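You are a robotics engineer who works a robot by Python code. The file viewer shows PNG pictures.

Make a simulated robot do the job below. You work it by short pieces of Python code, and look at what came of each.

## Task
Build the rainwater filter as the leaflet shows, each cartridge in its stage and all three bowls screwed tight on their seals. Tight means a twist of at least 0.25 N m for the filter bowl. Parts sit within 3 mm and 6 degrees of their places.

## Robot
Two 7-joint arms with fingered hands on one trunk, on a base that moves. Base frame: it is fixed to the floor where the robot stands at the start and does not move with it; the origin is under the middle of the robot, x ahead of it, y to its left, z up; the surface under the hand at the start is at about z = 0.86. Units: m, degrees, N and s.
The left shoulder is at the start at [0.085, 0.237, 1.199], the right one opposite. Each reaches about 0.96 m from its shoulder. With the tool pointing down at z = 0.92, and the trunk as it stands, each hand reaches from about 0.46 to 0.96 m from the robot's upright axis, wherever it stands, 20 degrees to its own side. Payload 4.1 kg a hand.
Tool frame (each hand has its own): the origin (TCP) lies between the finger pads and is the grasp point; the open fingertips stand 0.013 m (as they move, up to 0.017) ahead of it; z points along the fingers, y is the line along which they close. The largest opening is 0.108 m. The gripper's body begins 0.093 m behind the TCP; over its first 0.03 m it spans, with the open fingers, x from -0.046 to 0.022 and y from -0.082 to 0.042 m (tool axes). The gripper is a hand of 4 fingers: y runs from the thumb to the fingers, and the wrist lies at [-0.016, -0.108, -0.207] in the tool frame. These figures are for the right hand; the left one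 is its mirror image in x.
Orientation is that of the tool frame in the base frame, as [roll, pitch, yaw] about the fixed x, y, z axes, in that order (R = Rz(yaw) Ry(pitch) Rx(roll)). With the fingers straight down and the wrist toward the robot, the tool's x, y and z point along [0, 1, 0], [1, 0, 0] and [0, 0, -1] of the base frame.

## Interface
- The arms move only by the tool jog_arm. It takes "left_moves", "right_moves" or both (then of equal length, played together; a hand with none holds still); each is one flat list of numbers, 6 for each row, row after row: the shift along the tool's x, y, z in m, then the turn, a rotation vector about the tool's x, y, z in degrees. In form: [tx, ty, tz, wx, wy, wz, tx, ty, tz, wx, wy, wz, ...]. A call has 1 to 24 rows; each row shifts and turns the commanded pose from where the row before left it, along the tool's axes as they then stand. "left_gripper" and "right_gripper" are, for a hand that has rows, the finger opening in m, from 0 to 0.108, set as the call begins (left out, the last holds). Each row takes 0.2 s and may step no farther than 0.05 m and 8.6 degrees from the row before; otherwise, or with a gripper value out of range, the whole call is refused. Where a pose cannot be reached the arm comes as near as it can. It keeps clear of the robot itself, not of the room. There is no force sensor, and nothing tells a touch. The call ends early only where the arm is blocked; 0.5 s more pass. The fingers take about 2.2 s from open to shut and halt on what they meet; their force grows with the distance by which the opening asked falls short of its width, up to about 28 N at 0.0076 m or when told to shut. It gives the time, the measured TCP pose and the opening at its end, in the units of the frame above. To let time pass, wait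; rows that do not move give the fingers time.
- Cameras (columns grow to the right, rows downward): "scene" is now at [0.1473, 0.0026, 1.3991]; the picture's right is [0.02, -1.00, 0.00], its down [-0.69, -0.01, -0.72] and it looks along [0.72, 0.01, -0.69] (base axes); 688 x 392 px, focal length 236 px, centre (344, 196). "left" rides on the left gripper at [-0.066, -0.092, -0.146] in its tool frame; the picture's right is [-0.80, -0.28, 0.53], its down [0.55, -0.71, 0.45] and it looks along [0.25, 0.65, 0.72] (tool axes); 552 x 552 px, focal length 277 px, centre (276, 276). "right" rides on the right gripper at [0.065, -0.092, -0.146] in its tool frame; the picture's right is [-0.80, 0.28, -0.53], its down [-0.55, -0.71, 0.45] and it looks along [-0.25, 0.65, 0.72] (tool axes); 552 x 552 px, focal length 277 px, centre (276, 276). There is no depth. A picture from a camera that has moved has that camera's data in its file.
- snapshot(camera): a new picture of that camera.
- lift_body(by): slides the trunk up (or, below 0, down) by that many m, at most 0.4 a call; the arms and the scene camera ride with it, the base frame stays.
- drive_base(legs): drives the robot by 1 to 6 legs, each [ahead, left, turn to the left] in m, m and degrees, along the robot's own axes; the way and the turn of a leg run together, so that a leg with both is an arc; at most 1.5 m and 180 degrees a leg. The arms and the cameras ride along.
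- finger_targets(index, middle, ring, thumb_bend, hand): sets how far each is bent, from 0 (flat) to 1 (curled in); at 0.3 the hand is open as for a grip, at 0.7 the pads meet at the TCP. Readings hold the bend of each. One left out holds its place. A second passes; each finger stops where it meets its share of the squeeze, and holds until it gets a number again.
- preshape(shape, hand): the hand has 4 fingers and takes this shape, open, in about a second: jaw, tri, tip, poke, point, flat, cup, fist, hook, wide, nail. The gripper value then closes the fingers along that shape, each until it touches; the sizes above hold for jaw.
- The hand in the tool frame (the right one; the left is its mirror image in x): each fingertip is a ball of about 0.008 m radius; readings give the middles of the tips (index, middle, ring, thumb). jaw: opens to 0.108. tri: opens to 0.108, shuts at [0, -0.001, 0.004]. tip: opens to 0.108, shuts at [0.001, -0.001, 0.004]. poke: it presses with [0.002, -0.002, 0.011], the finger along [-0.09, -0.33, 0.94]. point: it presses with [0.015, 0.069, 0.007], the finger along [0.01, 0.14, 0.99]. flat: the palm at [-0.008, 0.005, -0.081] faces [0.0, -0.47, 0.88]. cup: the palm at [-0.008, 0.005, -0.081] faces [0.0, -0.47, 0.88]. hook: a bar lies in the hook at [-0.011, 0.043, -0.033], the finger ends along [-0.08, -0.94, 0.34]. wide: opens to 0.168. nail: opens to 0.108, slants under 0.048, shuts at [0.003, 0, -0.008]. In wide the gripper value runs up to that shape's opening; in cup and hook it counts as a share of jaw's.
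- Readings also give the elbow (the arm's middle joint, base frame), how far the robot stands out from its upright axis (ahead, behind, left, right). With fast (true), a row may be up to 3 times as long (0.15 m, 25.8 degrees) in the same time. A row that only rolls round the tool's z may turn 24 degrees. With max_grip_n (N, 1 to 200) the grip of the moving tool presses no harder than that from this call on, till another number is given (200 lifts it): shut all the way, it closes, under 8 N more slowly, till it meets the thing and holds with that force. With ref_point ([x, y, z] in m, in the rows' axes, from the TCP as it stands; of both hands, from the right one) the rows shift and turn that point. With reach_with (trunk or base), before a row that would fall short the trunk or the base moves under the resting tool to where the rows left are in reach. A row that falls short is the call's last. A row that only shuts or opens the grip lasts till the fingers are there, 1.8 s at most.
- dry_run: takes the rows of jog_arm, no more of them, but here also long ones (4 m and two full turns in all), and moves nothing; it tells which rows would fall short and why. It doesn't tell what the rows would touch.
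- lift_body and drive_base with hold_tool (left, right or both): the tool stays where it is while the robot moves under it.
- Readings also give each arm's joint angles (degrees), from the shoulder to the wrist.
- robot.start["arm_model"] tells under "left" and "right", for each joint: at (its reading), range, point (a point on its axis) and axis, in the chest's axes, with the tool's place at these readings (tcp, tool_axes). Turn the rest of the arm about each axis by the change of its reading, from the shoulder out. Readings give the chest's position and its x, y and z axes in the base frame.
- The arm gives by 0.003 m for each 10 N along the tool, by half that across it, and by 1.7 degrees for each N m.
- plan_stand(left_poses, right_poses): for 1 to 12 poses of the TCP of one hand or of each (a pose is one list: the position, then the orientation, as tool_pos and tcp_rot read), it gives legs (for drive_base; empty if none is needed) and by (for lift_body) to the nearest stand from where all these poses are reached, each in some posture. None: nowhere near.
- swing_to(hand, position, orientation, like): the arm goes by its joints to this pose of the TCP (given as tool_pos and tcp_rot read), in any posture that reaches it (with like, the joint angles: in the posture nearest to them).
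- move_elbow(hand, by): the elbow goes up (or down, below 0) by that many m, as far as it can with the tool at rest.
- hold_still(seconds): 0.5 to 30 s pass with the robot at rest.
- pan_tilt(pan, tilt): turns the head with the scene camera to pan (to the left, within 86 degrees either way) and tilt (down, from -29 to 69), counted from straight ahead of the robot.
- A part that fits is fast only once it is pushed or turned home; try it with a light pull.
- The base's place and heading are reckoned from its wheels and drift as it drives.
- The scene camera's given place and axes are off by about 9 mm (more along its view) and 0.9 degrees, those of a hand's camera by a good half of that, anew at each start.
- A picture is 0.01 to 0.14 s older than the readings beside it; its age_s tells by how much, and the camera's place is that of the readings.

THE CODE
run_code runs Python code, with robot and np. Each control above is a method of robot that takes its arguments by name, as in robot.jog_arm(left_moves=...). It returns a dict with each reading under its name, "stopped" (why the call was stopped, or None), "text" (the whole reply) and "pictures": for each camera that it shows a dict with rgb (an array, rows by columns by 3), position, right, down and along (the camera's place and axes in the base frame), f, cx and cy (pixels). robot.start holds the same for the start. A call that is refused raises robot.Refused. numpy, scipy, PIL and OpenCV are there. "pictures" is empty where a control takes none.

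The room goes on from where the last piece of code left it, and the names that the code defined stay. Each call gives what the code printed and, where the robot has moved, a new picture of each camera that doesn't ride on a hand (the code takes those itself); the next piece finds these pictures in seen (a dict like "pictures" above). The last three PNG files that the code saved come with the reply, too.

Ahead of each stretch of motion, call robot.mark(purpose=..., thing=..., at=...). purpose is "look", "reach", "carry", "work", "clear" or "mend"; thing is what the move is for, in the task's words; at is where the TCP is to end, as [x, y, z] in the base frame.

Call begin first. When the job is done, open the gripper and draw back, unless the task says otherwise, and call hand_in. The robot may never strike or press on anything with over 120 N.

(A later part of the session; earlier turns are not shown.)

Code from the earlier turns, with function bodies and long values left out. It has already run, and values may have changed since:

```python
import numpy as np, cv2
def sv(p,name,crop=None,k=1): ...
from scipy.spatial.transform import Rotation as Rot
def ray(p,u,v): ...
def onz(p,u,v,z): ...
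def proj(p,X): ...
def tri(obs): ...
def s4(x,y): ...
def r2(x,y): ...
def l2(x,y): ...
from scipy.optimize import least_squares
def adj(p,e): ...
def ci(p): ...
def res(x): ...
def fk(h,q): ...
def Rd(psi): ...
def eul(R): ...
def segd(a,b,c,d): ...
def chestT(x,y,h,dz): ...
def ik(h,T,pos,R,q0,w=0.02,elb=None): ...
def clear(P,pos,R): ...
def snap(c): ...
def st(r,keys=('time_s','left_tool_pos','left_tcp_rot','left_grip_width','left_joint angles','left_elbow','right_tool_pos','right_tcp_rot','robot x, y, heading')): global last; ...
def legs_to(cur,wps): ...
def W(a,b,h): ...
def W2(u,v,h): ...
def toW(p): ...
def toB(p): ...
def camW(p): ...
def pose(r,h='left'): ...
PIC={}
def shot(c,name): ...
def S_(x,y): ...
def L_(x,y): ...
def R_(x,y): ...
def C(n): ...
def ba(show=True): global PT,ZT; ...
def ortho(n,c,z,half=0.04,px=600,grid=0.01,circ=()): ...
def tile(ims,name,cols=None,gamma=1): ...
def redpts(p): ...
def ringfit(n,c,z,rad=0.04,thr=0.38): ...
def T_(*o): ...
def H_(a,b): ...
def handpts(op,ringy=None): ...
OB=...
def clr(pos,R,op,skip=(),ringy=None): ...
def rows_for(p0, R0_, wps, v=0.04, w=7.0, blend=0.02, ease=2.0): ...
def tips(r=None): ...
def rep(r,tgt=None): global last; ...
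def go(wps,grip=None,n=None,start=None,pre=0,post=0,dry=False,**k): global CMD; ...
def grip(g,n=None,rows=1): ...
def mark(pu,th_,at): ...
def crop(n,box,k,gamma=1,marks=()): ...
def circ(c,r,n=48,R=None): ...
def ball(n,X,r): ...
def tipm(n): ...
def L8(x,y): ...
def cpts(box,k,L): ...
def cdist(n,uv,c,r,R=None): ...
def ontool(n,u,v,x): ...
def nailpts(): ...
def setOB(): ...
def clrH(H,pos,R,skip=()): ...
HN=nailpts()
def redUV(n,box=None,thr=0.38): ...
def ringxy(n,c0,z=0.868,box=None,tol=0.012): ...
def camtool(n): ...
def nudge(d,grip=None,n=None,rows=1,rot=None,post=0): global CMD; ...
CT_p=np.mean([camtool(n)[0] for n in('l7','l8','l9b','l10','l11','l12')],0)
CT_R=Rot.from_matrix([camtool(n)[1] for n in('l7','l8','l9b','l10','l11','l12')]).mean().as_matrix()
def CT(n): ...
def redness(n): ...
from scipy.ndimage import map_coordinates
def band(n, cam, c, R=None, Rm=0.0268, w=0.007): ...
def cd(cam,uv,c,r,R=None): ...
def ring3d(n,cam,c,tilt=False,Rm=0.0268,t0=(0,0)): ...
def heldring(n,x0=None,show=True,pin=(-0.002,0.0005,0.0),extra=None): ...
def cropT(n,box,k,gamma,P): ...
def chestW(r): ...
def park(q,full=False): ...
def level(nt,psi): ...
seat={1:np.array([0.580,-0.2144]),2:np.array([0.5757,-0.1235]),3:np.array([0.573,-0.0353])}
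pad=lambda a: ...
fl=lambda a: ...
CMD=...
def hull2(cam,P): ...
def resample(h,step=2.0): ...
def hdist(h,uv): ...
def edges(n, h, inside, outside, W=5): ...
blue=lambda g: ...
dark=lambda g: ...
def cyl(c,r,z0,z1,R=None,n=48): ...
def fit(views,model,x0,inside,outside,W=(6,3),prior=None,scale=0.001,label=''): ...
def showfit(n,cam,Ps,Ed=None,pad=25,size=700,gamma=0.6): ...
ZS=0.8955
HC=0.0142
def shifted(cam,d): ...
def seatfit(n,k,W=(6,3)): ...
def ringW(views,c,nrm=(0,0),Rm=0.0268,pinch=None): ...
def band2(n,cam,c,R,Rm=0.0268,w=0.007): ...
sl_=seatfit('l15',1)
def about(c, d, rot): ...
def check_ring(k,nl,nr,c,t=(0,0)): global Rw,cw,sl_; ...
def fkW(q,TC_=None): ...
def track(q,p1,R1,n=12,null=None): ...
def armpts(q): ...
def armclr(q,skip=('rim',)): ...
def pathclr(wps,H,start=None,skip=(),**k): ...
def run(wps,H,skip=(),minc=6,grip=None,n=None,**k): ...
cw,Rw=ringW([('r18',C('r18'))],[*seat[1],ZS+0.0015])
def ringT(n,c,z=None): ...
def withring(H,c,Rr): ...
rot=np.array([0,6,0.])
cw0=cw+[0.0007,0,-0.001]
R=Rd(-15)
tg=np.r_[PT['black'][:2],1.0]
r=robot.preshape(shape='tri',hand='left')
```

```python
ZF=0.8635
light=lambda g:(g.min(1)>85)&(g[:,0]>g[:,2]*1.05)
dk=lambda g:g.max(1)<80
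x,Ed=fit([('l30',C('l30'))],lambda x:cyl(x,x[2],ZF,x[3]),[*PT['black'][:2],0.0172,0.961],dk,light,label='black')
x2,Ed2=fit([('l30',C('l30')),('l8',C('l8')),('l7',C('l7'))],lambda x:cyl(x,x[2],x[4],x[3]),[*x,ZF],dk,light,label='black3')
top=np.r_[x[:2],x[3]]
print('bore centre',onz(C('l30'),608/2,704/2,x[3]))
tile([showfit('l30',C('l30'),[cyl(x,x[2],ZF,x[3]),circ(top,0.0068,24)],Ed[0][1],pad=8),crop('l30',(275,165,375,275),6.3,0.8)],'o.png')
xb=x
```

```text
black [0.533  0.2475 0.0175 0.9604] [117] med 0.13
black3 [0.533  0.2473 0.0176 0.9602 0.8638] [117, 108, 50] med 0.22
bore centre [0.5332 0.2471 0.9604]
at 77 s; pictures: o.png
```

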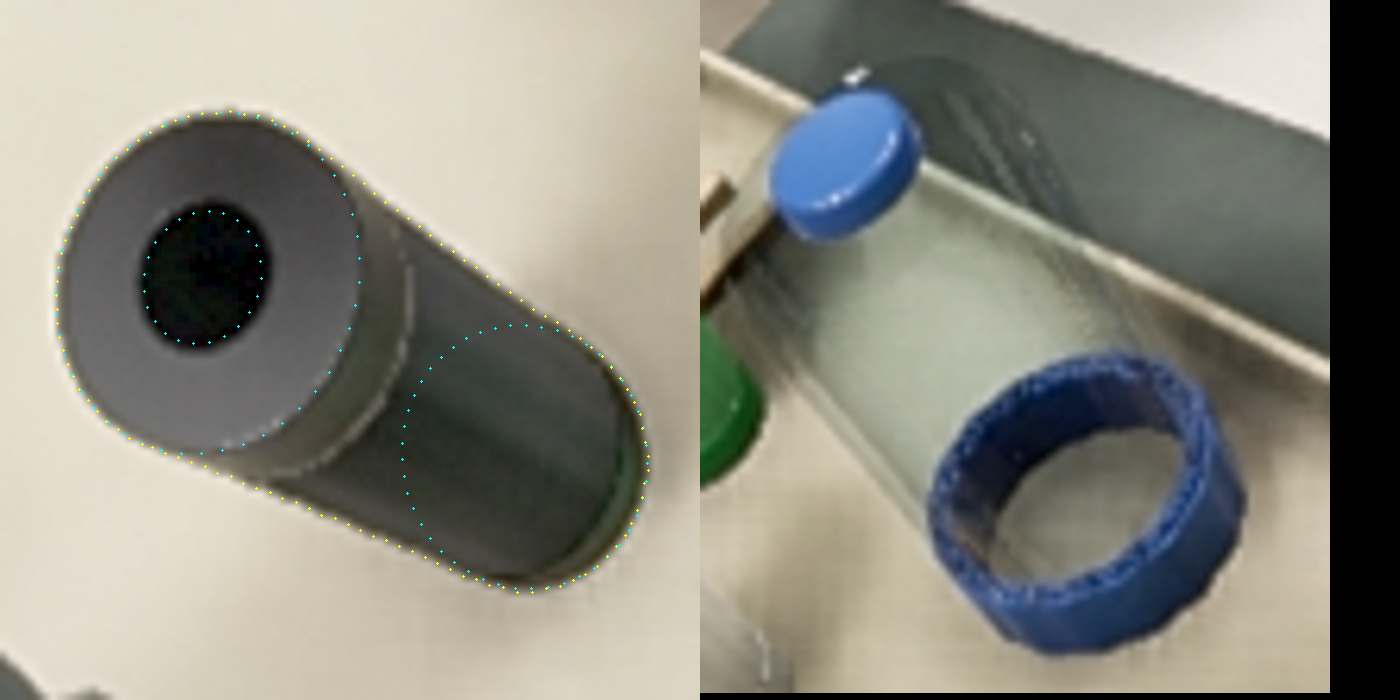

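```python
RK=0.0175;HK=0.0965
def poseC(n):
    # tool pose implied by the picture's own camera data, averaged with the reading
    q=PIC[n];Rm=np.stack([q['right'],q['down'],q['along']],1);R=Rm@CT_R.T;return q['position']-R@CT_p,R
def tripts(op):
    ty=op/2+0.0075;S=[]
    def cap(a,ra,b,rb,n=6):
        for t in np.linspace(0,1,n): S.append([*(np.array(a)*(1-t)+np.array(b)*t),ra*(1-t)+rb*t])
    def chain(L):
        for a,b in zip(L,L[1:]): cap(a[:3],a[3],b[:3],b[3])
    for x in(-0.009,0.0096): chain([(x,0.019,-0.085,.014),(x,0.019+0.55*(ty-0.019)+0.008,-0.04,.01),(x,ty,0.007,.0085)])
    chain([(0.0275,-0.006,-0.056,.008),(0.0275,0.008,-0.042,.009),(0.0275,0.032,-0.042,.01),(0.0275,0.019,-0.085,.014)])
    chain([(0.003,-0.037,-0.10,.021),(0.004,-0.5*(0.037+ty)-0.004,-0.052,.015),(0.004,-ty,0.005,.0095)])
    for x in(-0.008,0.012,0.032):
        for y in np.linspace(-0.045,0.02,5): S.append([x,y,-0.108,0.015])
        for y in np.linspace(-0.068,0.0,5): S.append([x,y,-0.13,0.018])
    S.append([-0.066,-0.092,-0.146,0.028])
    return np.array(S)
pc,Rc=poseC('l30');d=np.r_[xb[:2],0.947]-Rc@[0.001,0.0008,0]-pc;print(d)
run([(CMD[0]+d,CMD[1])],tripts(0.09),skip=('black',),grip=0.056,v=0.015)
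shot('left','l31');print(tips())
def cartT(n,x0,inside,outside,tilt=True,W=(6,3)):
    # cartridge in the tool frame: top centre and tilt
    cam=CT(n);x0=np.array(x0,float)
    mod=lambda x:cyl(x[:3],RK,0,HK,Rot.from_rotvec([x[3],x[4],0]).as_matrix())
    x,Ed=fit([(n,cam)],mod,x0,inside,outside,W=W,prior=lambda x:np.r_[(x[2]-x0[2])/0.002,(x[3:]-x0[3:])/(0.05 if tilt else 0.001)],scale=[.001,.001,.001,.01,.01],label=n+' cart')
    return x,showfit(n,cam,[mod(x)],Ed[0][1],pad=10)
x,im=cartT('l31',[0.001,0.001,pose(last)[0][2]-0.9602,0,0],dk,light,False);tile([im],'o.png')
```

```text
[ 0.0004 -0.0002 -0.0536]
rows 6 hand (52, 'rimN31', array([0.533, 0.246, 0.946])) arm (149, 'tap0', array([0.533, 0.246, 0.946])) q [ 31.  67. -56. 133.  28. -64.  62.]
t 79.1 stop None p [0.5337 0.2464 0.9464] rpy [-179.8   -0.2   75.2] grip 0.0562 q [30.8, 66.8, -55.7, 133.3, 27.8, -65.2, 62.2] elb [0.231 0.567 1.164] err [0.3 0.6 0. ] [0.24 0.14 0.2 ]
[[-0.0088  0.035   0.0053]
 [ 0.0084  0.0349  0.0036]
 [ 0.0262 -0.0084 -0.0587]
 [ 0.0043 -0.0368  0.0032]]
l31 cart [ 0.0009  0.0003 -0.0133  0.0002  0.0002] [125] med 0.2
at 79 s; pictures: scene, o.png
```

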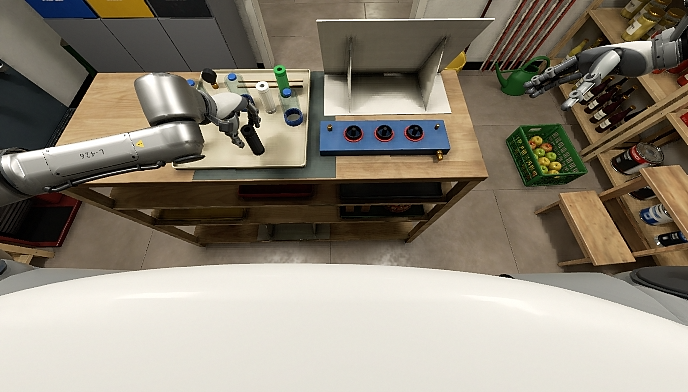

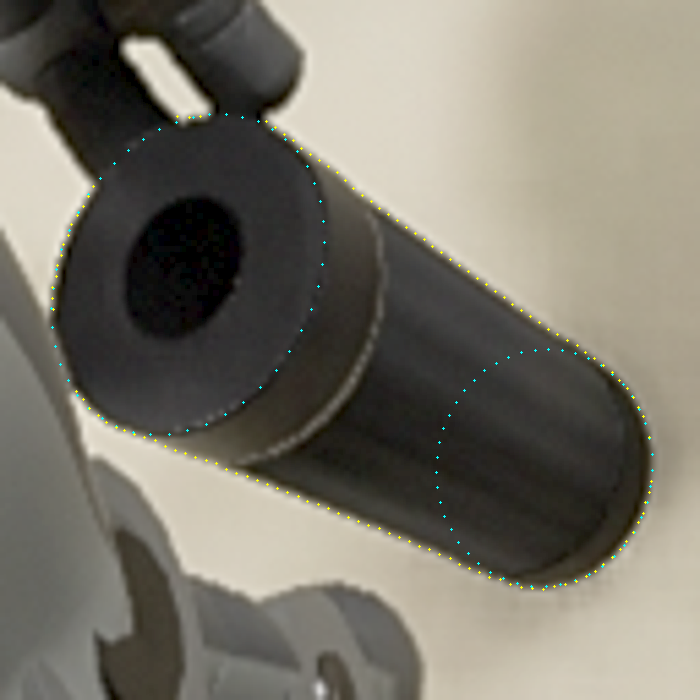

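```python
grip(0.0,n=14)
mark('carry','black cartridge',[*seat[3],0.979])
run([(CMD[0]+[0,0,0.045],CMD[1])],tripts(0.035),skip=('black',),v=0.02)
shot('left','l32');print(tips())
xk,im=cartT('l32',x,dk,light);print(np.degrees(xk[3:]));tile([im,crop('l32',(200,230,380,410),3.9,0.6)],'o.png')
```

```text
t 80.6 stop None p [0.5337 0.2463 0.9465] rpy [-179.8   -0.2   75.2] grip 0.029 q [30.8, 66.8, -55.7, 133.3, 27.8, -65.2, 62.2] elb [0.231 0.567 1.164] err [0.3 0.5 0.1] [0.24 0.14 0.2 ]
[[-0.009   0.0191  0.0041]
 [ 0.0089  0.0187  0.0046]
 [ 0.0267 -0.0079 -0.0603]
 [ 0.0018 -0.0261  0.0027]] [0.61, 0.62, 0.95, 0.56]
rows 5 hand (65, 'rimN30', array([0.533, 0.246, 0.948])) arm (150, 'tap0', array([0.533, 0.246, 0.95 ])) q [ 35.  70. -53. 137.  34. -68.  62.]
t 82.2 stop None p [0.532 0.246 0.993] rpy [-179.8   -0.2   75.2] grip 0.0271 q [34.5, 69.9, -53.0, 137.4, 34.2, -68.4, 62.6] elb [0.237 0.572 1.189] err [-1.3  0.2  1.6] [0.24 0.14 0.2 ]
[[-0.0103  0.0194  0.0048]
 [ 0.0094  0.019   0.0031]
 [ 0.0274 -0.0047 -0.0706]
 [ 0.002  -0.0253  0.0026]]
l32 cart [-0.0011 -0.0041 -0.014  -0.0066  0.0603] [87] med 0.13
[-0.3802  3.4554]
at 82 s; pictures: scene, o.png
```

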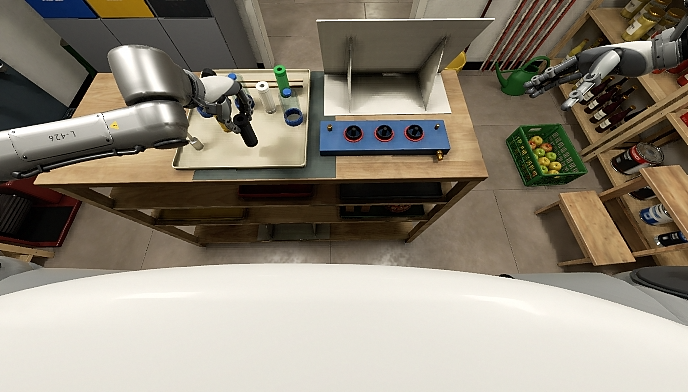

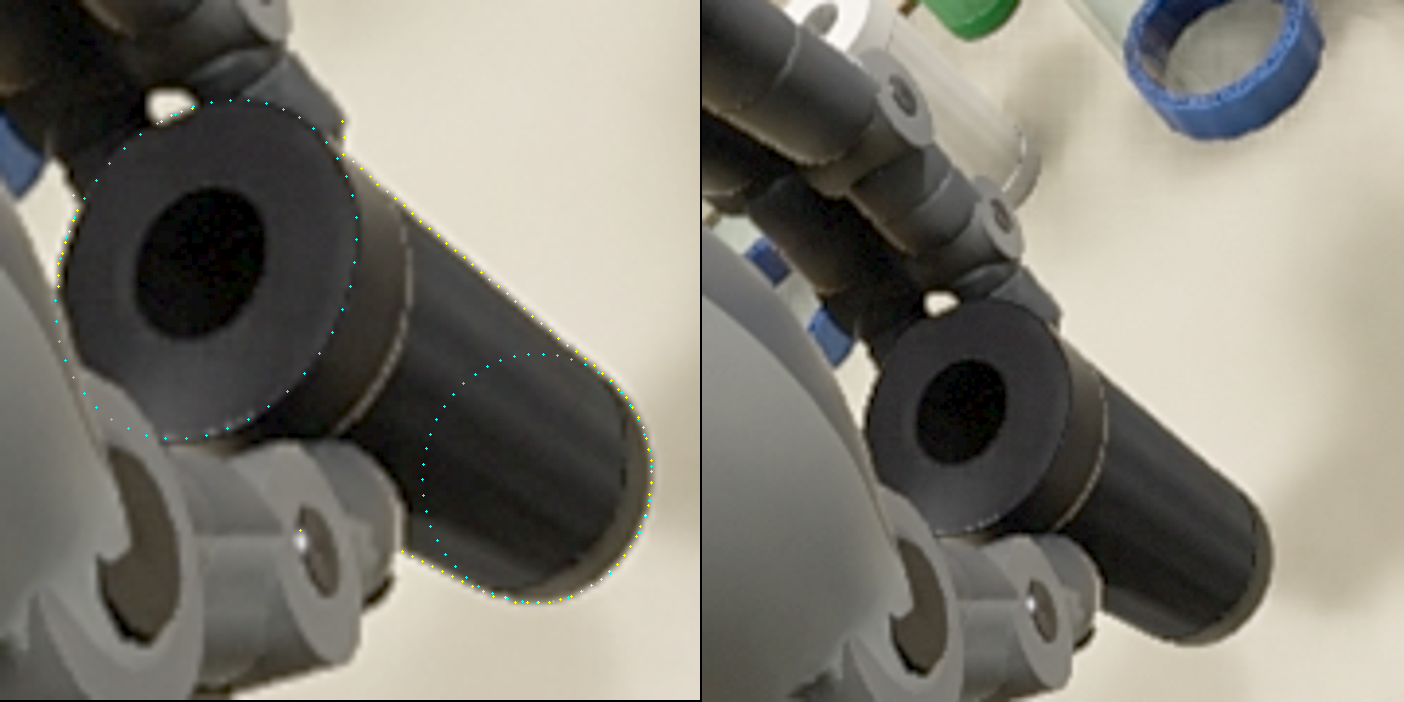

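```python
def cart_geo(x):
    Rk=Rot.from_rotvec([x[3],x[4],0]).as_matrix();return x[:3]+Rk[:,2]*HK,Rk[:,2]
def withcart(H,x,r=RK,h=HK):
    b,a=cart_geo(x);return np.vstack([H,[[*(x[:3]+a*t),r] for t in np.linspace(r,h-r*0.6,6)]])
OB.pop('black')
b,a=cart_geo(xk);R=level(a,-15);tg=np.r_[seat[3],0.934]-R@b
run([(np.array([0.545,0.17,tg[2]+0.012]),R),(tg+[0,0.01,0.012],R),(tg,R)],withcart(tripts(0.035),xk),v=[0.035,0.04,0.015])
shot('left','l33');shot('right','r33')
tile([crop('l33',(230,270,390,430),4.4,0.55),crop('r33',(0,230,140,370),5,0.55)],'o.png')
```

```text
rows 11 hand (56, 'rimN28', array([0.534, 0.242, 0.993])) arm (137, 'tap0', array([ 0.578, -0.037,  1.016])) q [ 58.  29. -65. 119.  32. -89.  77.]
t 84.9 stop None p [ 0.5781 -0.0379  1.015 ] rpy [-179.5    3.4   75.2] grip 0.0263 q [58.6, 29.4, -65.8, 119.4, 31.7, -89.8, 77.3] elb [0.421 0.343 1.136] err [-0.3 -0.7 -1.5] [0.08 0.1  0.18]
at 85 s; pictures: scene, o.png
```

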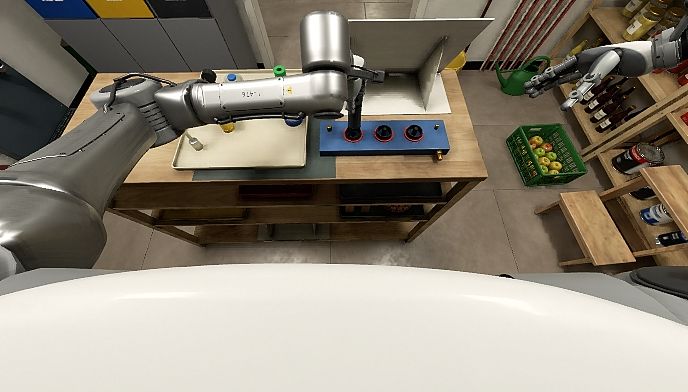

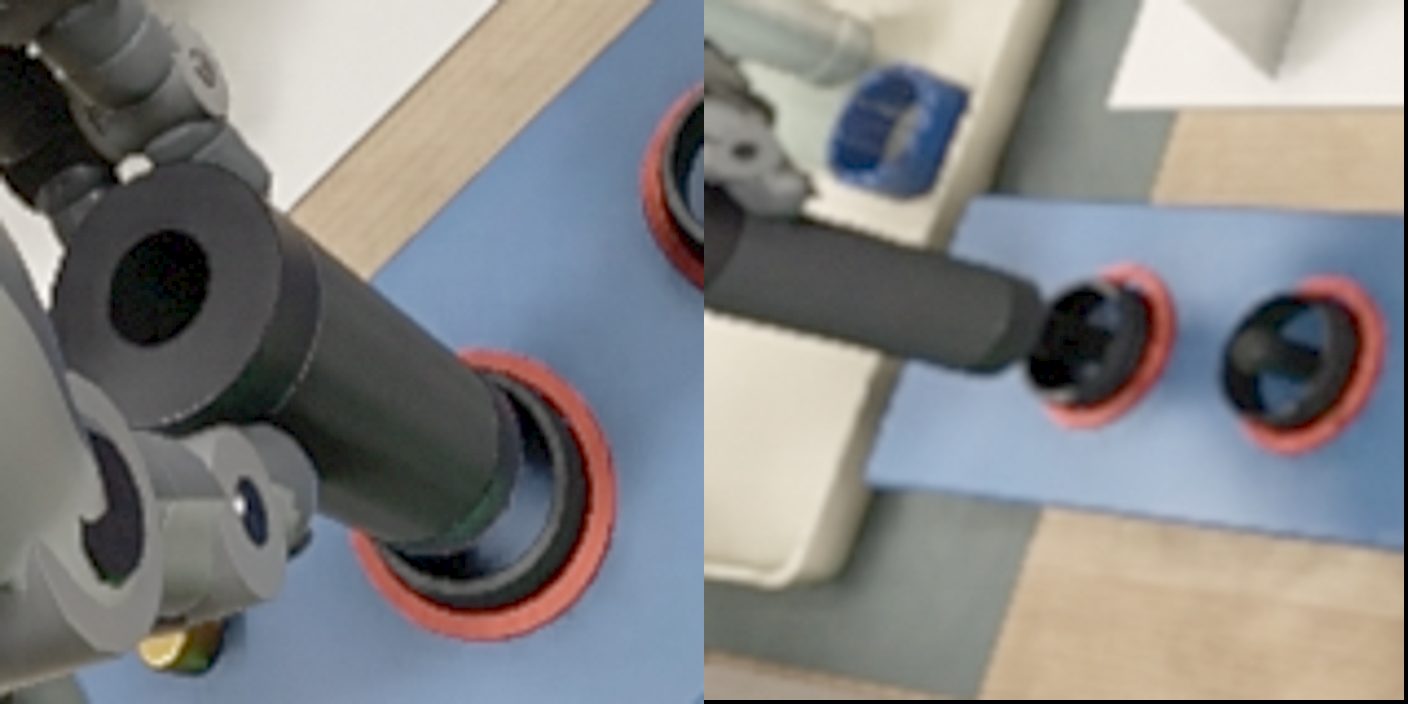

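```python
def ridge(n,cam,c,r,W=3.0,sign=1):
    G=PIC[n]['rgb'].astype(np.float32);Y=G[...,:2].mean(2);q=proj(cam,circ(c,r,90));t=np.roll(q,-1,0)-np.roll(q,1,0);t/=np.linalg.norm(t,axis=1)[:,None];nn=np.stack([t[:,1],-t[:,0]],1)
    s=np.arange(-W-2,W+2.01,0.25);out=[]
    for a,b in zip(q,nn):
        uv=a+s[:,None]*b-0.5;g=map_coordinates(Y,[uv[:,1],uv[:,0]],order=3);k=8;sc=np.minimum(g[k:-k]-g[:-2*k],g[k:-k]-g[2*k:]);i=sc.argmax()
        col=[map_coordinates(G[...,j],[uv[i+k:i+k+1,1],uv[i+k:i+k+1,0]],order=1)[0] for j in range(3)]
        if sc[i]>3 and 0<i<len(sc)-1 and max(col)<1.3*min(col)+4 and max(col)<130: out.append(a+b*s[i+k])
    return np.array(out).reshape(-1,2)
def collar(n,k,c=None):
    c=np.array(seat[k] if c is None else c);cam=C(n)
    for W in(3,1.5):
        B=ridge(n,cam,[*c,ZS+HC],0.0208,W)
        if len(B)<8: print('collar',n,k,'few');return None
        s=least_squares(lambda x:cd(cam,B,[*x,ZS+HC],0.0208),c,x_scale=0.001,loss='cauchy',f_scale=0.3);c=s.x
    print('collar',n,k,c,len(B),np.median(abs(s.fun)).round(2));return c
red=lambda g:(g[:,0]>g[:,1]*1.5+8)
nonred=lambda g:(g[:,2]>g[:,0]*1.1)
def sealfit(n,k,W=(5,2.5)):
    return fit([(n,C(n))],lambda x:cyl(x,0.0288,ZS+0.0003,ZS+0.0027),seat[k],red,nonred,W=W,label='seal %s %d'%(n,k))[0]
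for n,k in(('l33',3),('l29',3),('l23',2),('l17',1),('l22',1),('l30',3),('l29',2)):
    try:
        a_=collar(n,k);b_=sealfit(n,k);print('   seal-collar',((b_-a_)*1000).round(1))
    except Exception as e: print(n,k,e)
for n,k in(('l15',2),('l15',3),('l8',3)): collar(n,k);seatfit(n,k)
```

```text
collar l33 3 [ 0.5736 -0.0364] 48 0.23
seal l33 3 [ 0.5744 -0.036 ] [74] med 0.23
   seal-collar [0.8 0.4]
collar l29 3 [ 0.5758 -0.0357] 22 0.21
seal l29 3 [ 0.5773 -0.0356] [66] med 0.54
   seal-collar [1.4 0.1]
collar l23 2 [ 0.5774 -0.125 ] 28 0.22
seal l23 2 [ 0.5773 -0.1251] [54] med 0.25
   seal-collar [-0.1 -0.2]
collar l17 1 [ 0.5796 -0.2161] 32 0.15
seal l17 1 [ 0.5803 -0.2157] [49] med 0.31
   seal-collar [0.7 0.5]
collar l22 1 [ 0.5805 -0.2143] 45 0.09
seal l22 1 [ 0.5804 -0.2132] [69] med 0.32
   seal-collar [-0.  1.]
collar l30 3 [ 0.5756 -0.0362] 30 0.13
seal l30 3 [ 0.5751 -0.0348] [45] med 0.09
   seal-collar [-0.5  1.3]
collar l29 2 [ 0.579  -0.1253] 45 0.23
seal l29 2 [ 0.5789 -0.1255] [82] med 0.28
   seal-collar [-0.1 -0.2]
collar l15 2 [ 0.5782 -0.1254] 36 0.06
l15 seat2 [ 0.5773 -0.1263] [66] med 0.15
collar l15 3 [ 0.5753 -0.0354] 53 0.2
l15 seat3 [ 0.5743 -0.0367] [124] med 0.24
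collar l8 3 [ 0.5752 -0.0373] 44 0.22
l8 seat3 [ 0.5741 -0.0361] [102] med 0.25
at 85 s; pictures: none, as the robot has not moved
```

```python
def aligned(nl,nr,k):
    a=sealfit(nl,k);b=sealfit(nr,k);return a,C(nl),shifted(C(nr),a-b)
def cartW(nl,nr,k,inside,outside,xk):
    a,cL,cR=aligned(nl,nr,k);pc,Rc=poseC(nl);b,ax=cart_geo(xk);b=pc+Rc@b;ax=-Rc@ax
    x0=np.r_[b,-ax[1],ax[0]];mod=lambda x:cyl(x[:3],RK,0,HK,Rot.from_rotvec([x[3],x[4],0]).as_matrix())
    kw=dict(W=(4,2.5),prior=lambda x:np.r_[(x[2]-x0[2])/0.001,(x[3:]-x0[3:])/0.05],scale=[.001,.001,.001,.01,.01])
    x1,_=fit([(nl,cL)],mod,x0,inside,outside,label='left only',**kw)
    x,Ed=fit([(nl,cL),(nr,cR)],mod,x1,inside,outside,label='both',**kw)
    print('from grip',((b[:2]-a)*1000).round(1),b[2],'| left',((x1[:2]-a)*1000).round(1),np.degrees(x1[3:]).round(1),'| both',((x[:2]-a)*1000).round(1),x[2],np.degrees(x[3:]).round(1))
    tile([showfit(nl,cL,[mod(x),circ([*a,ZS+0.0015],0.0288)],Ed[0][1],pad=6),showfit(nr,cR,[mod(x),circ([*a,ZS+0.0015],0.0288)],Ed[1][1],pad=6)],'o.png');return a,x1,x
dk2=lambda g:(g.max(1)<75)&(g.max(1)-g.min(1)<14)
notdk=lambda g:(g.max(1)>95)|(g.max(1)-g.min(1)>22)
a,x1,x=cartW('l33','r33',3,dk2,notdk,xk)
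```

```text
seal l33 3 [ 0.5744 -0.036 ] [74] med 0.23
seal r33 3 [ 0.5746 -0.0332] [32] med 0.19
left only [ 0.5726 -0.0375  0.9311 -0.0117  0.0108] [67] med 0.13
both [ 0.5723 -0.0375  0.9316 -0.0113  0.0105] [68, 56] med 0.26
from grip [-0.8 -0.3] 0.9308273248768394 | left [-1.8 -1.5] [-0.7  0.6] | both [-2.1 -1.5] 0.9315614718361364 [-0.6  0.6]
at 85 s; pictures: o.png
```

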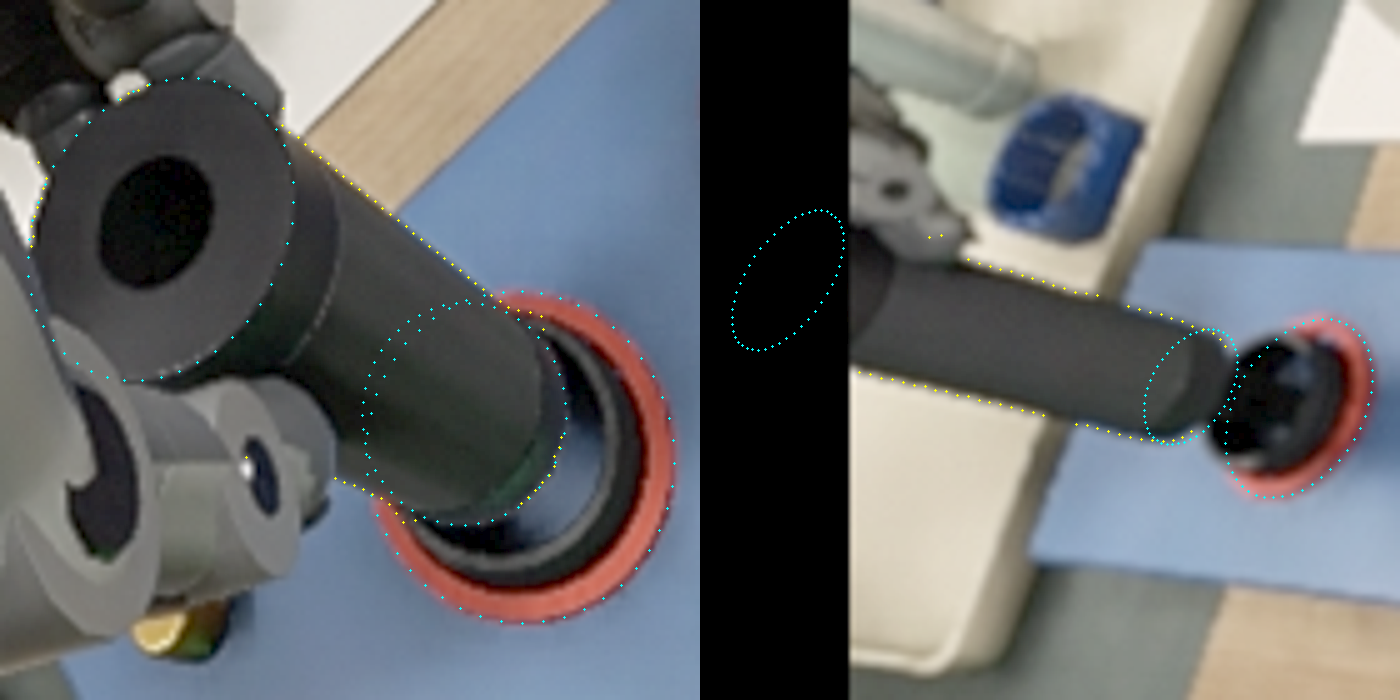

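```python
bW=x[:3].copy();rot=np.array([0.5,-0.5,0]);d1=about(bW,np.r_[a-[0.0005,0.0005]-bW[:2],-0.005],rot);R2=Rot.from_rotvec(rot,degrees=True).as_matrix()@CMD[1]
go([(CMD[0]+d1,R2),(CMD[0]+d1+[0,0,-0.025],R2)],start=CMD,v=0.006,ease=1)
print(tips())
shot('left','l34');shot('right','r34')
a,x1,x=cartW('l34','r34',3,dk2,notdk,xk)
```

```text
t 86.8 stop None p [ 0.5811 -0.0377  0.9848] rpy [-179.8    2.8   75.1] grip 0.0263 q [56.3, 28.7, -68.1, 117.1, 28.0, -87.3, 76.8] elb [0.41  0.345 1.122] err [ 1.8 -0.7 -1.7] [0.09 0.16 0.1 ]
[[-0.0098  0.0194  0.0051]
 [ 0.0104  0.0194  0.0042]
 [ 0.0274 -0.0047 -0.0706]
 [ 0.0017 -0.025   0.0036]]
seal l34 3 [ 0.5745 -0.0358] [79] med 0.27
seal r34 3 [ 0.5745 -0.0331] [32] med 0.18
left only [ 0.5649 -0.0388  0.9044 -0.0257  0.1067] [82] med 0.39
both [ 0.5665 -0.0391  0.8993 -0.0423  0.1508] [79, 61] med 0.81
from grip [1.7 0.5] 0.9019021430412827 | left [-9.5 -3. ] [-1.5  6.1] | both [-8.  -3.3] 0.8993235778814794 [-2.4  8.6]
at 87 s; pictures: scene, o.png
```

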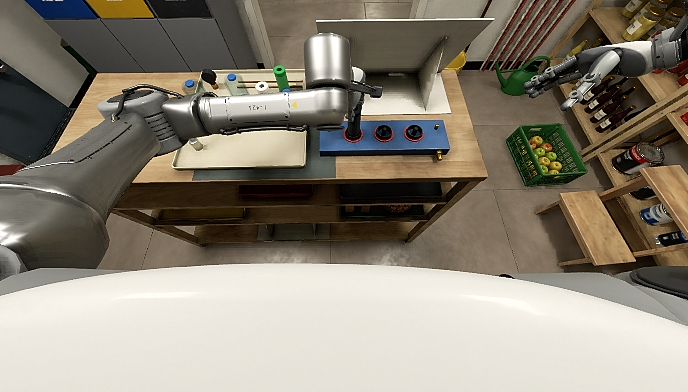

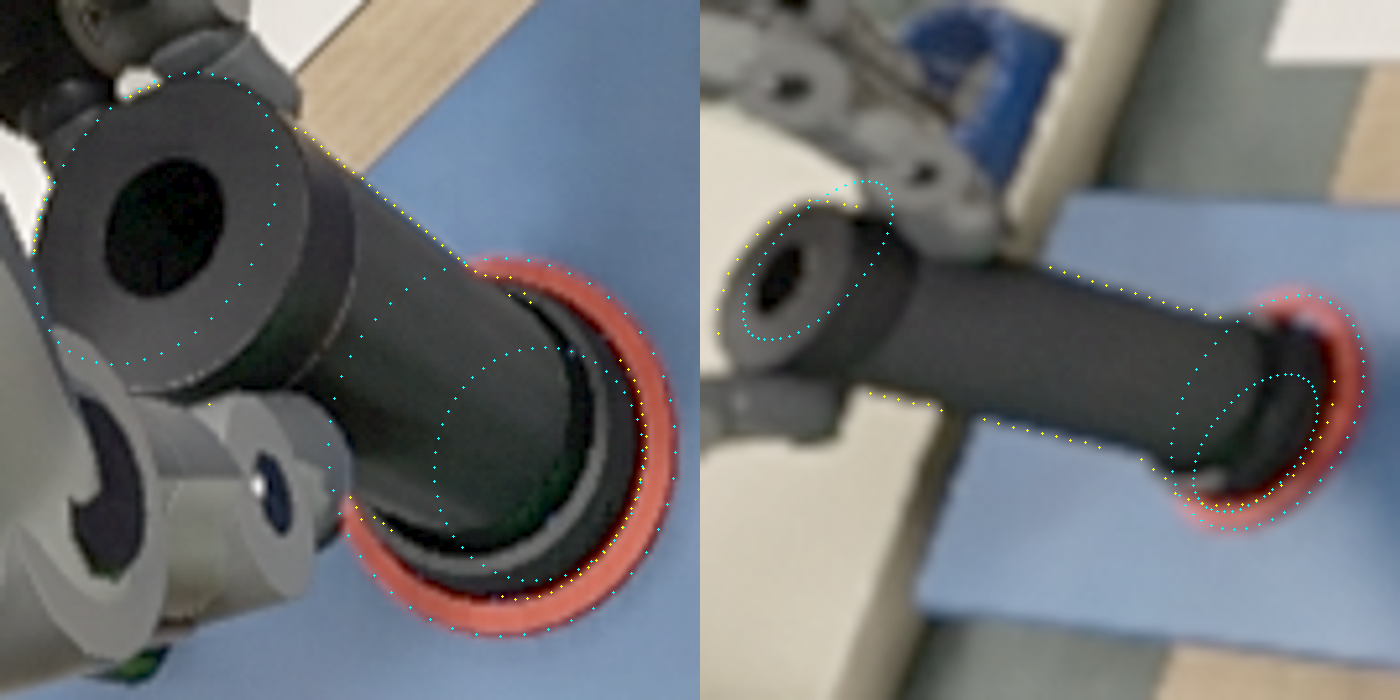

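```python
def bore(n,cam,c,R=None):
    # centre of the dark bore on the cartridge's top face, as a pixel
    q=proj(cam,c);G=PIC[n]['rgb'].astype(np.float32).mean(2);rr=0.0075*cam['f']/((c-cam['position'])@cam['along'])
    y,x_=np.mgrid[:G.shape[0],:G.shape[1]]
    for it in range(3):
        m=np.hypot(x_+.5-q[0],y+.5-q[1])<rr*1.5;g=G[m];thr=(np.percentile(g,10)+np.percentile(g,80))/2;w=m&(G<thr);q=np.array([x_[w].mean()+.5,y[w].mean()+.5])
    return q,w.sum()
mark('work','black cartridge',CMD[0]-[0,0,0.008])
nudge(np.array([-0.001,0,-0.0105]),rows=3,post=1)
shot('left','l35');shot('right','r35')
for n in('l32','l33','l34','l35'): print(n,bore(n,CT(n),xk[:3]),poseC(n)[0],PIC[n]['pose'][0])
tile([crop('l35',(230,270,390,430),4.4,0.55),crop('r35',(0,230,140,370),5,0.55)],'o.png')
```

```text
t 88.1 stop None p [ 0.5784 -0.0373  0.976 ] rpy [-179.9    2.8   75.1] grip 0.0269 q [55.4, 28.6, -68.7, 116.9, 26.7, -86.7, 76.9] elb [0.411 0.345 1.117] err [ 0.1 -0.3  0. ] [0.06 0.06 0.1 ]
moved [-2.7  0.4 -8.8] tips [-0.0098  0.0194  0.0051  0.0009 -0.0234  0.0038]
l32 (array([266.564, 335.56 ]), np.int64(500)) [0.5321 0.2468 0.9915] [0.532 0.246 0.993]
l33 (array([266.1138, 335.3557]), np.int64(492)) [ 0.5777 -0.0372  1.0133] [ 0.5781 -0.0379  1.015 ]
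l34 (array([266.4033, 335.5329]), np.int64(486)) [ 0.5796 -0.037   0.9844] [ 0.5811 -0.0377  0.9848]
l35 (array([266.2699, 334.5163]), np.int64(491)) [ 0.5774 -0.035   0.9757] [ 0.5784 -0.0373  0.976 ]
at 88 s; pictures: scene, o.png
```

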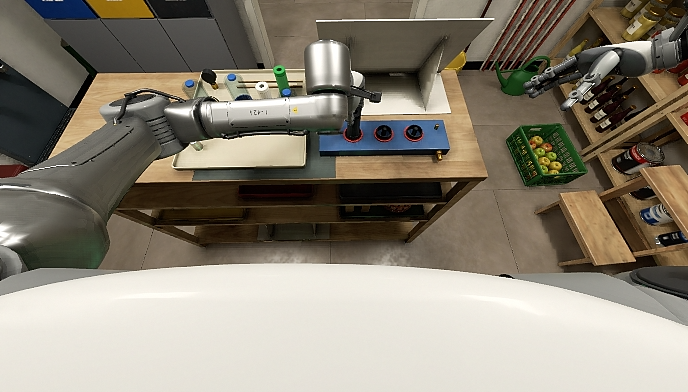

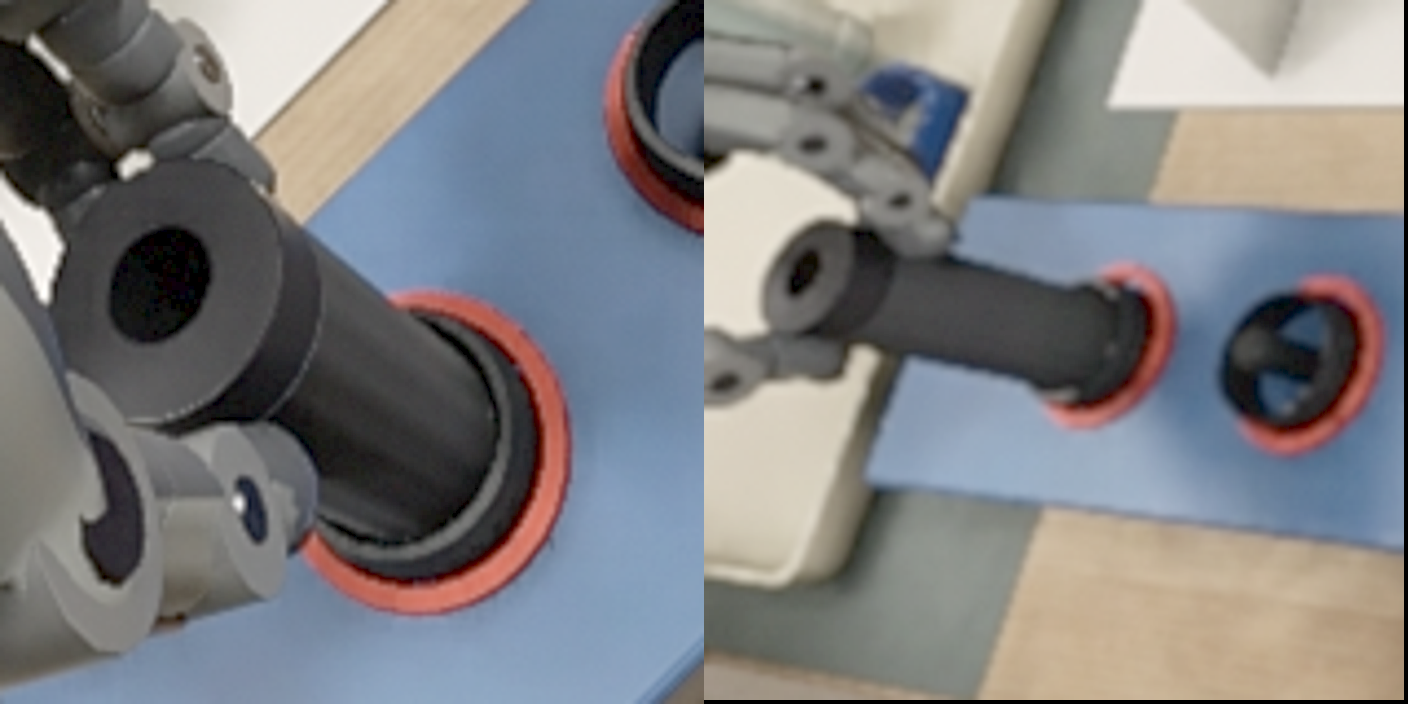

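```python
nudge(np.array([0,0,-0.004]),rows=1,post=1)
shot('left','l36');shot('right','r36')
def flow(n1,n2,box):
    a=cv2.cvtColor(PIC[n1]['rgb'],cv2.COLOR_RGB2GRAY).astype(np.float32);b=cv2.cvtColor(PIC[n2]['rgb'],cv2.COLOR_RGB2GRAY).astype(np.float32)
    M=np.eye(2,3,dtype=np.float32);M[:,2]=box[:2]
    cc,M=cv2.findTransformECC(a[box[1]:box[3],box[0]:box[2]],b,M,cv2.MOTION_TRANSLATION,(3,100,1e-5),None,1);return (M[:,2]-box[:2]).round(2),round(cc,3)
print('cart top in right view',flow('r35','r36',(10,272,30,298)),'seat2',flow('r35','r36',(100,280,140,325)),'seat 2 in left view',flow('l35','l36',(362,265,420,325)))
print(bore('l36',CT('l36'),xk[:3]),poseC('l36')[0])
```

```text
t 89.0 stop None p [ 0.5782 -0.037   0.9755] rpy [180.    2.8  75.2] grip 0.027 q [55.3, 28.5, -68.7, 116.6, 26.6, -86.4, 76.8] elb [0.408 0.347 1.115] err [-0.1 -0.   3.5] [ 0.03 -0.04  0.21]
moved [-0.2  0.3 -0.5] tips [-0.0098  0.0194  0.0051  0.0009 -0.0234  0.0038]
cart top in right view (array([ 0.57, -0.36]), 0.997) seat2 (array([ 0.24, -0.17]), 0.995) seat 2 in left view (array([-0.01,  0.09]), 0.996)
(array([265.702, 333.949]), np.int64(490)) [ 0.5764 -0.0371  0.9755]
at 89 s; pictures: scene
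```

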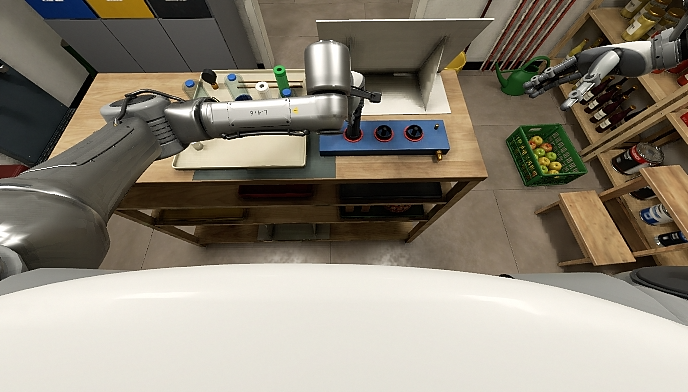

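```python
nudge(np.array([0,0,0.008]),rows=2,post=1)
shot('left','l37');shot('right','r37')
print('cart top in right view',flow('r36','r37',(10,272,30,298)),'seat2',flow('r36','r37',(100,280,140,325)),'seat 2 in left view',flow('l36','l37',(362,265,420,325)))
print(bore('l37',CT('l37'),xk[:3]),poseC('l37')[0])
print('px per mm up, right',proj(C('r37'),[*seat[3],0.991])-proj(C('r37'),[*seat[3],0.990]),'left',proj(C('l37'),[*seat[2],0.899])-proj(C('l37'),[*seat[2],0.90]))
```

```text
t 90.1 stop None p [ 0.5777 -0.0377  0.9788] rpy [-179.9    2.8   75.2] grip 0.0268 q [56.2, 29.0, -69.1, 117.2, 27.4, -86.7, 77.5] elb [0.41  0.345 1.123] err [-0.6 -0.7 -1.2] [0.06 0.06 0.2 ]
moved [-0.5 -0.7  3.3] tips [-0.0087  0.0205  0.005   0.0009 -0.0234  0.0038]
cart top in right view (array([-2.51, -0.28]), 0.998) seat2 (array([0.04, 0.12]), 0.994) seat 2 in left view (array([0.71, 1.47]), 0.985)
(array([266.3528, 334.6309]), np.int64(489)) [ 0.5783 -0.0362  0.9797]
px per mm up, right [-0.7743 -0.2012] left [0.185  0.5292]
at 90 s; pictures: scene
```

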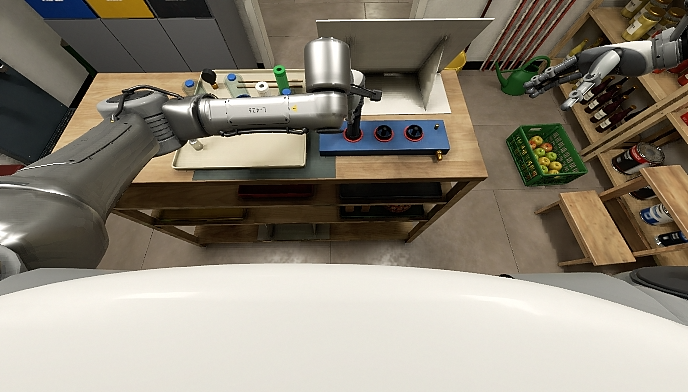

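```python
for n,k in(('l29',2),('l22',1),('l23',1),('l27',2),('l28',2),('l27',1),('l33',2),('l35',2),('l33',3),('l30',3),('l17',1),('l23',2)):
    try: ring3d(n,C(n),[*seat[k],0.896])
    except Exception as e: print(n,'-')
print('cartridge top on tray',0.9602,' pressed',poseC('l36')[0][2]+0.0145,poseC('l35')[0][2]+0.0142)
tile([crop('l30',(400,140,552,260),8,0.6)],'o.png')
print(T_(('l30',515,227),('l8',436,336),('l9b',442,297)),T_(('l30',514,246.5),('l8',441,345)))
```

```text
l29 centre [ 0.5818 -0.1278  0.8932] tilt [-0.  0.] 70 rms 0.22 w 0.0062
l22 centre [ 0.5848 -0.218   0.8916] tilt [-0.  0.] 61 rms 0.16 w 0.007
l23 centre [ 0.585  -0.2181  0.8916] tilt [-0.  0.] 63 rms 0.16 w 0.0072
l27 centre [ 0.5813 -0.1276  0.893 ] tilt [-0.  0.] 71 rms 0.15 w 0.0063
l28 centre [ 0.5816 -0.1291  0.8948] tilt [-0.  0.] 71 rms 0.17 w 0.0061
l27 centre [ 0.5855 -0.2189  0.8924] tilt [-0.  0.] 64 rms 0.23 w 0.0072
l33 centre [ 0.5794 -0.1283  0.8914] tilt [ 0. -0.] 67 rms 0.33 w 0.0058
l35 centre [ 0.5799 -0.1264  0.8933] tilt [ 0. -0.] 71 rms 0.27 w 0.0061
l33 centre [ 0.5771 -0.0351  0.8903] tilt [0. 0.] 81 rms 0.12 w 0.0068
l30 centre [ 0.5831 -0.0473  0.8851] tilt [-0. -0.] 45 rms 0.1 w 0.0079
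l17 centre [ 0.5823 -0.2158  0.8943] tilt [ 0. -0.] 34 rms 0.08 w 0.0061
l23 centre [ 0.5814 -0.1268  0.891 ] tilt [0. 0.] 40 rms 0.23 w 0.0061
cartridge top on tray 0.9602  pressed 0.9899600737440544 0.9898894520170282
(array([0.5177, 0.0599, 0.8936]), [0.0009, 0.0006, 0.0003]) (array([0.5182, 0.058 , 0.8617]), [0.0002, 0.0002])
at 90 s; pictures: o.png
```

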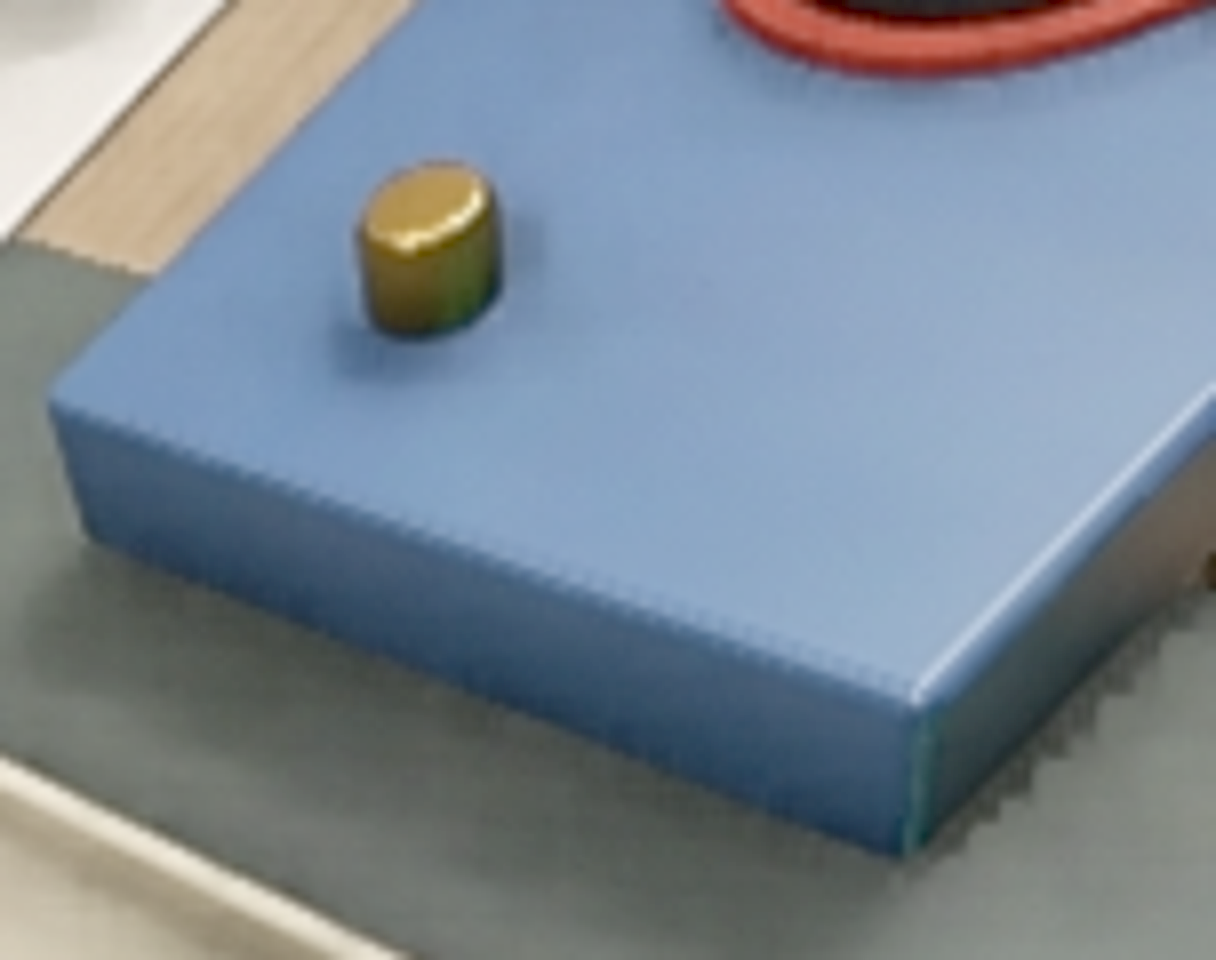

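```python
ZS=0.8937;HC=0.016
seat={1:np.array([0.5802,-0.2152]),2:np.array([0.578,-0.1252]),3:np.array([0.5752,-0.0362])}
c1_=T_(('s7',317.5,19.5),R_(349,316));c2_=T_(('s7',495.5,19.5),('r15',363/2,131/2));print(c1_,c2_)
for i,t in enumerate(np.linspace(0,1,30)):
    P=c1_[0]*(1-t)+c2_[0]*t;OB['leaf%d'%i]=(P[0],P[1],0.006,P[2])
for i,t in enumerate(np.linspace(0.1,1,10)):
    P=c1_[0]*(1-t)+PT['foot2']*t;OB['leafe%d'%i]=(P[0],P[1],0.006,P[2])
nudge(np.array([0,0,-0.0045]))
mark('clear','black cartridge',CMD[0]+[0,0,0.04])
grip(0.056)
OB['c3']=(*seat[3],RK,0.990)
R=Rd(-25);tg=np.r_[PT['green'][:2],0.995]
print([(ps,clrH(tripts(0.056),np.r_[PT['green'][:2],0.947],Rd(ps),('green',))) for ps in range(-70,31,10)])
mark('reach','green cartridge',[*tg[:2],0.947])
run([(CMD[0]+[0,0,0.045],CMD[1]),(np.array([0.64,0.16,1.025]),Rd(-20)),(tg+[-0.01,0,0.012],R),(tg,R)],tripts(0.056),skip=('c3',),v=[0.025,0.045,0.04,0.02])
shot('left','l38');shot('right','r38')
green=lambda g:(g[:,1]>g[:,0]*1.35+5)&(g[:,1]>g[:,2]*1.2);ngreen=lambda g:g[:,1]<g[:,0]*1.12+3
x,Ed=fit([('l38',C('l38'))],lambda x:cyl(x,RK,ZF,x[2]),[*PT['green'][:2],0.960],green,ngreen,label='green');xg=x
tile([showfit('l38',C('l38'),[cyl(x,RK,ZF,x[2])],Ed[0][1],pad=30),crop('r38',(0,230,140,370),5,0.55)],'o.png')
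```

```text
(array([0.7079, 0.058 , 1.1321]), [0.0007, 0.0007]) (array([ 0.7389, -0.3569,  1.1258]), [0.0015, 0.0015])
t 90.8 stop None p [ 0.5779 -0.0369  0.9767] rpy [-179.9    2.8   75.2] grip 0.0268 q [55.9, 29.0, -69.2, 116.9, 27.0, -86.2, 77.4] elb [0.41  0.345 1.118] err [-0.4  0.1  1.2] [0.06 0.06 0.2 ]
moved [ 0.2  0.8 -2.1] tips [-0.0087  0.0205  0.005   0.0009 -0.0234  0.0038]
t 92.4 stop None p [ 0.578  -0.0367  0.9755] rpy [-179.9    2.8   75.2] grip 0.0556 q [55.8, 28.9, -69.3, 116.8, 27.0, -86.2, 77.4] elb [0.408 0.346 1.117] err [-0.3  0.3  0. ] [0.06 0.06 0.2 ]
[[-0.0103  0.0355  0.0047]
 [ 0.0099  0.0364  0.0047]
 [ 0.0262 -0.0073 -0.0604]
 [ 0.0042 -0.0365  0.0027]] [0.49, 0.49, 0.95, 0.5]
[(-70, (32, 'white')), (-60, (26, 'white')), (-50, (21, 'white')), (-40, (17, 'white')), (-30, (15, 'white')), (-20, (15, 'white')), (-10, (17, 'white')), (0, (21, 'white')), (10, (23, 'leaf0')), (20, (6, 'leaf0')), (30, (-4, 'leafe0'))]
rows 13 hand (24, 'green', array([0.762, 0.191, 0.997])) arm (119, 'leaf0', array([0.616, 0.083, 1.023])) q [ 59.  48. -60.  91.  56. -56.  31.]
t 95.4 stop None p [0.7611 0.1934 0.9946] rpy [-179.7    0.    65.4] grip 0.0556 q [58.8, 48.4, -59.4, 92.1, 55.4, -56.9, 32.6] elb [0.387 0.454 1.196] err [-2.3  2.3 -0.4] [0.13 0.27 0.4 ]
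green [0.7652 0.1933 0.9601] [120] med 0.17
at 95 s; pictures: scene, o.png
```

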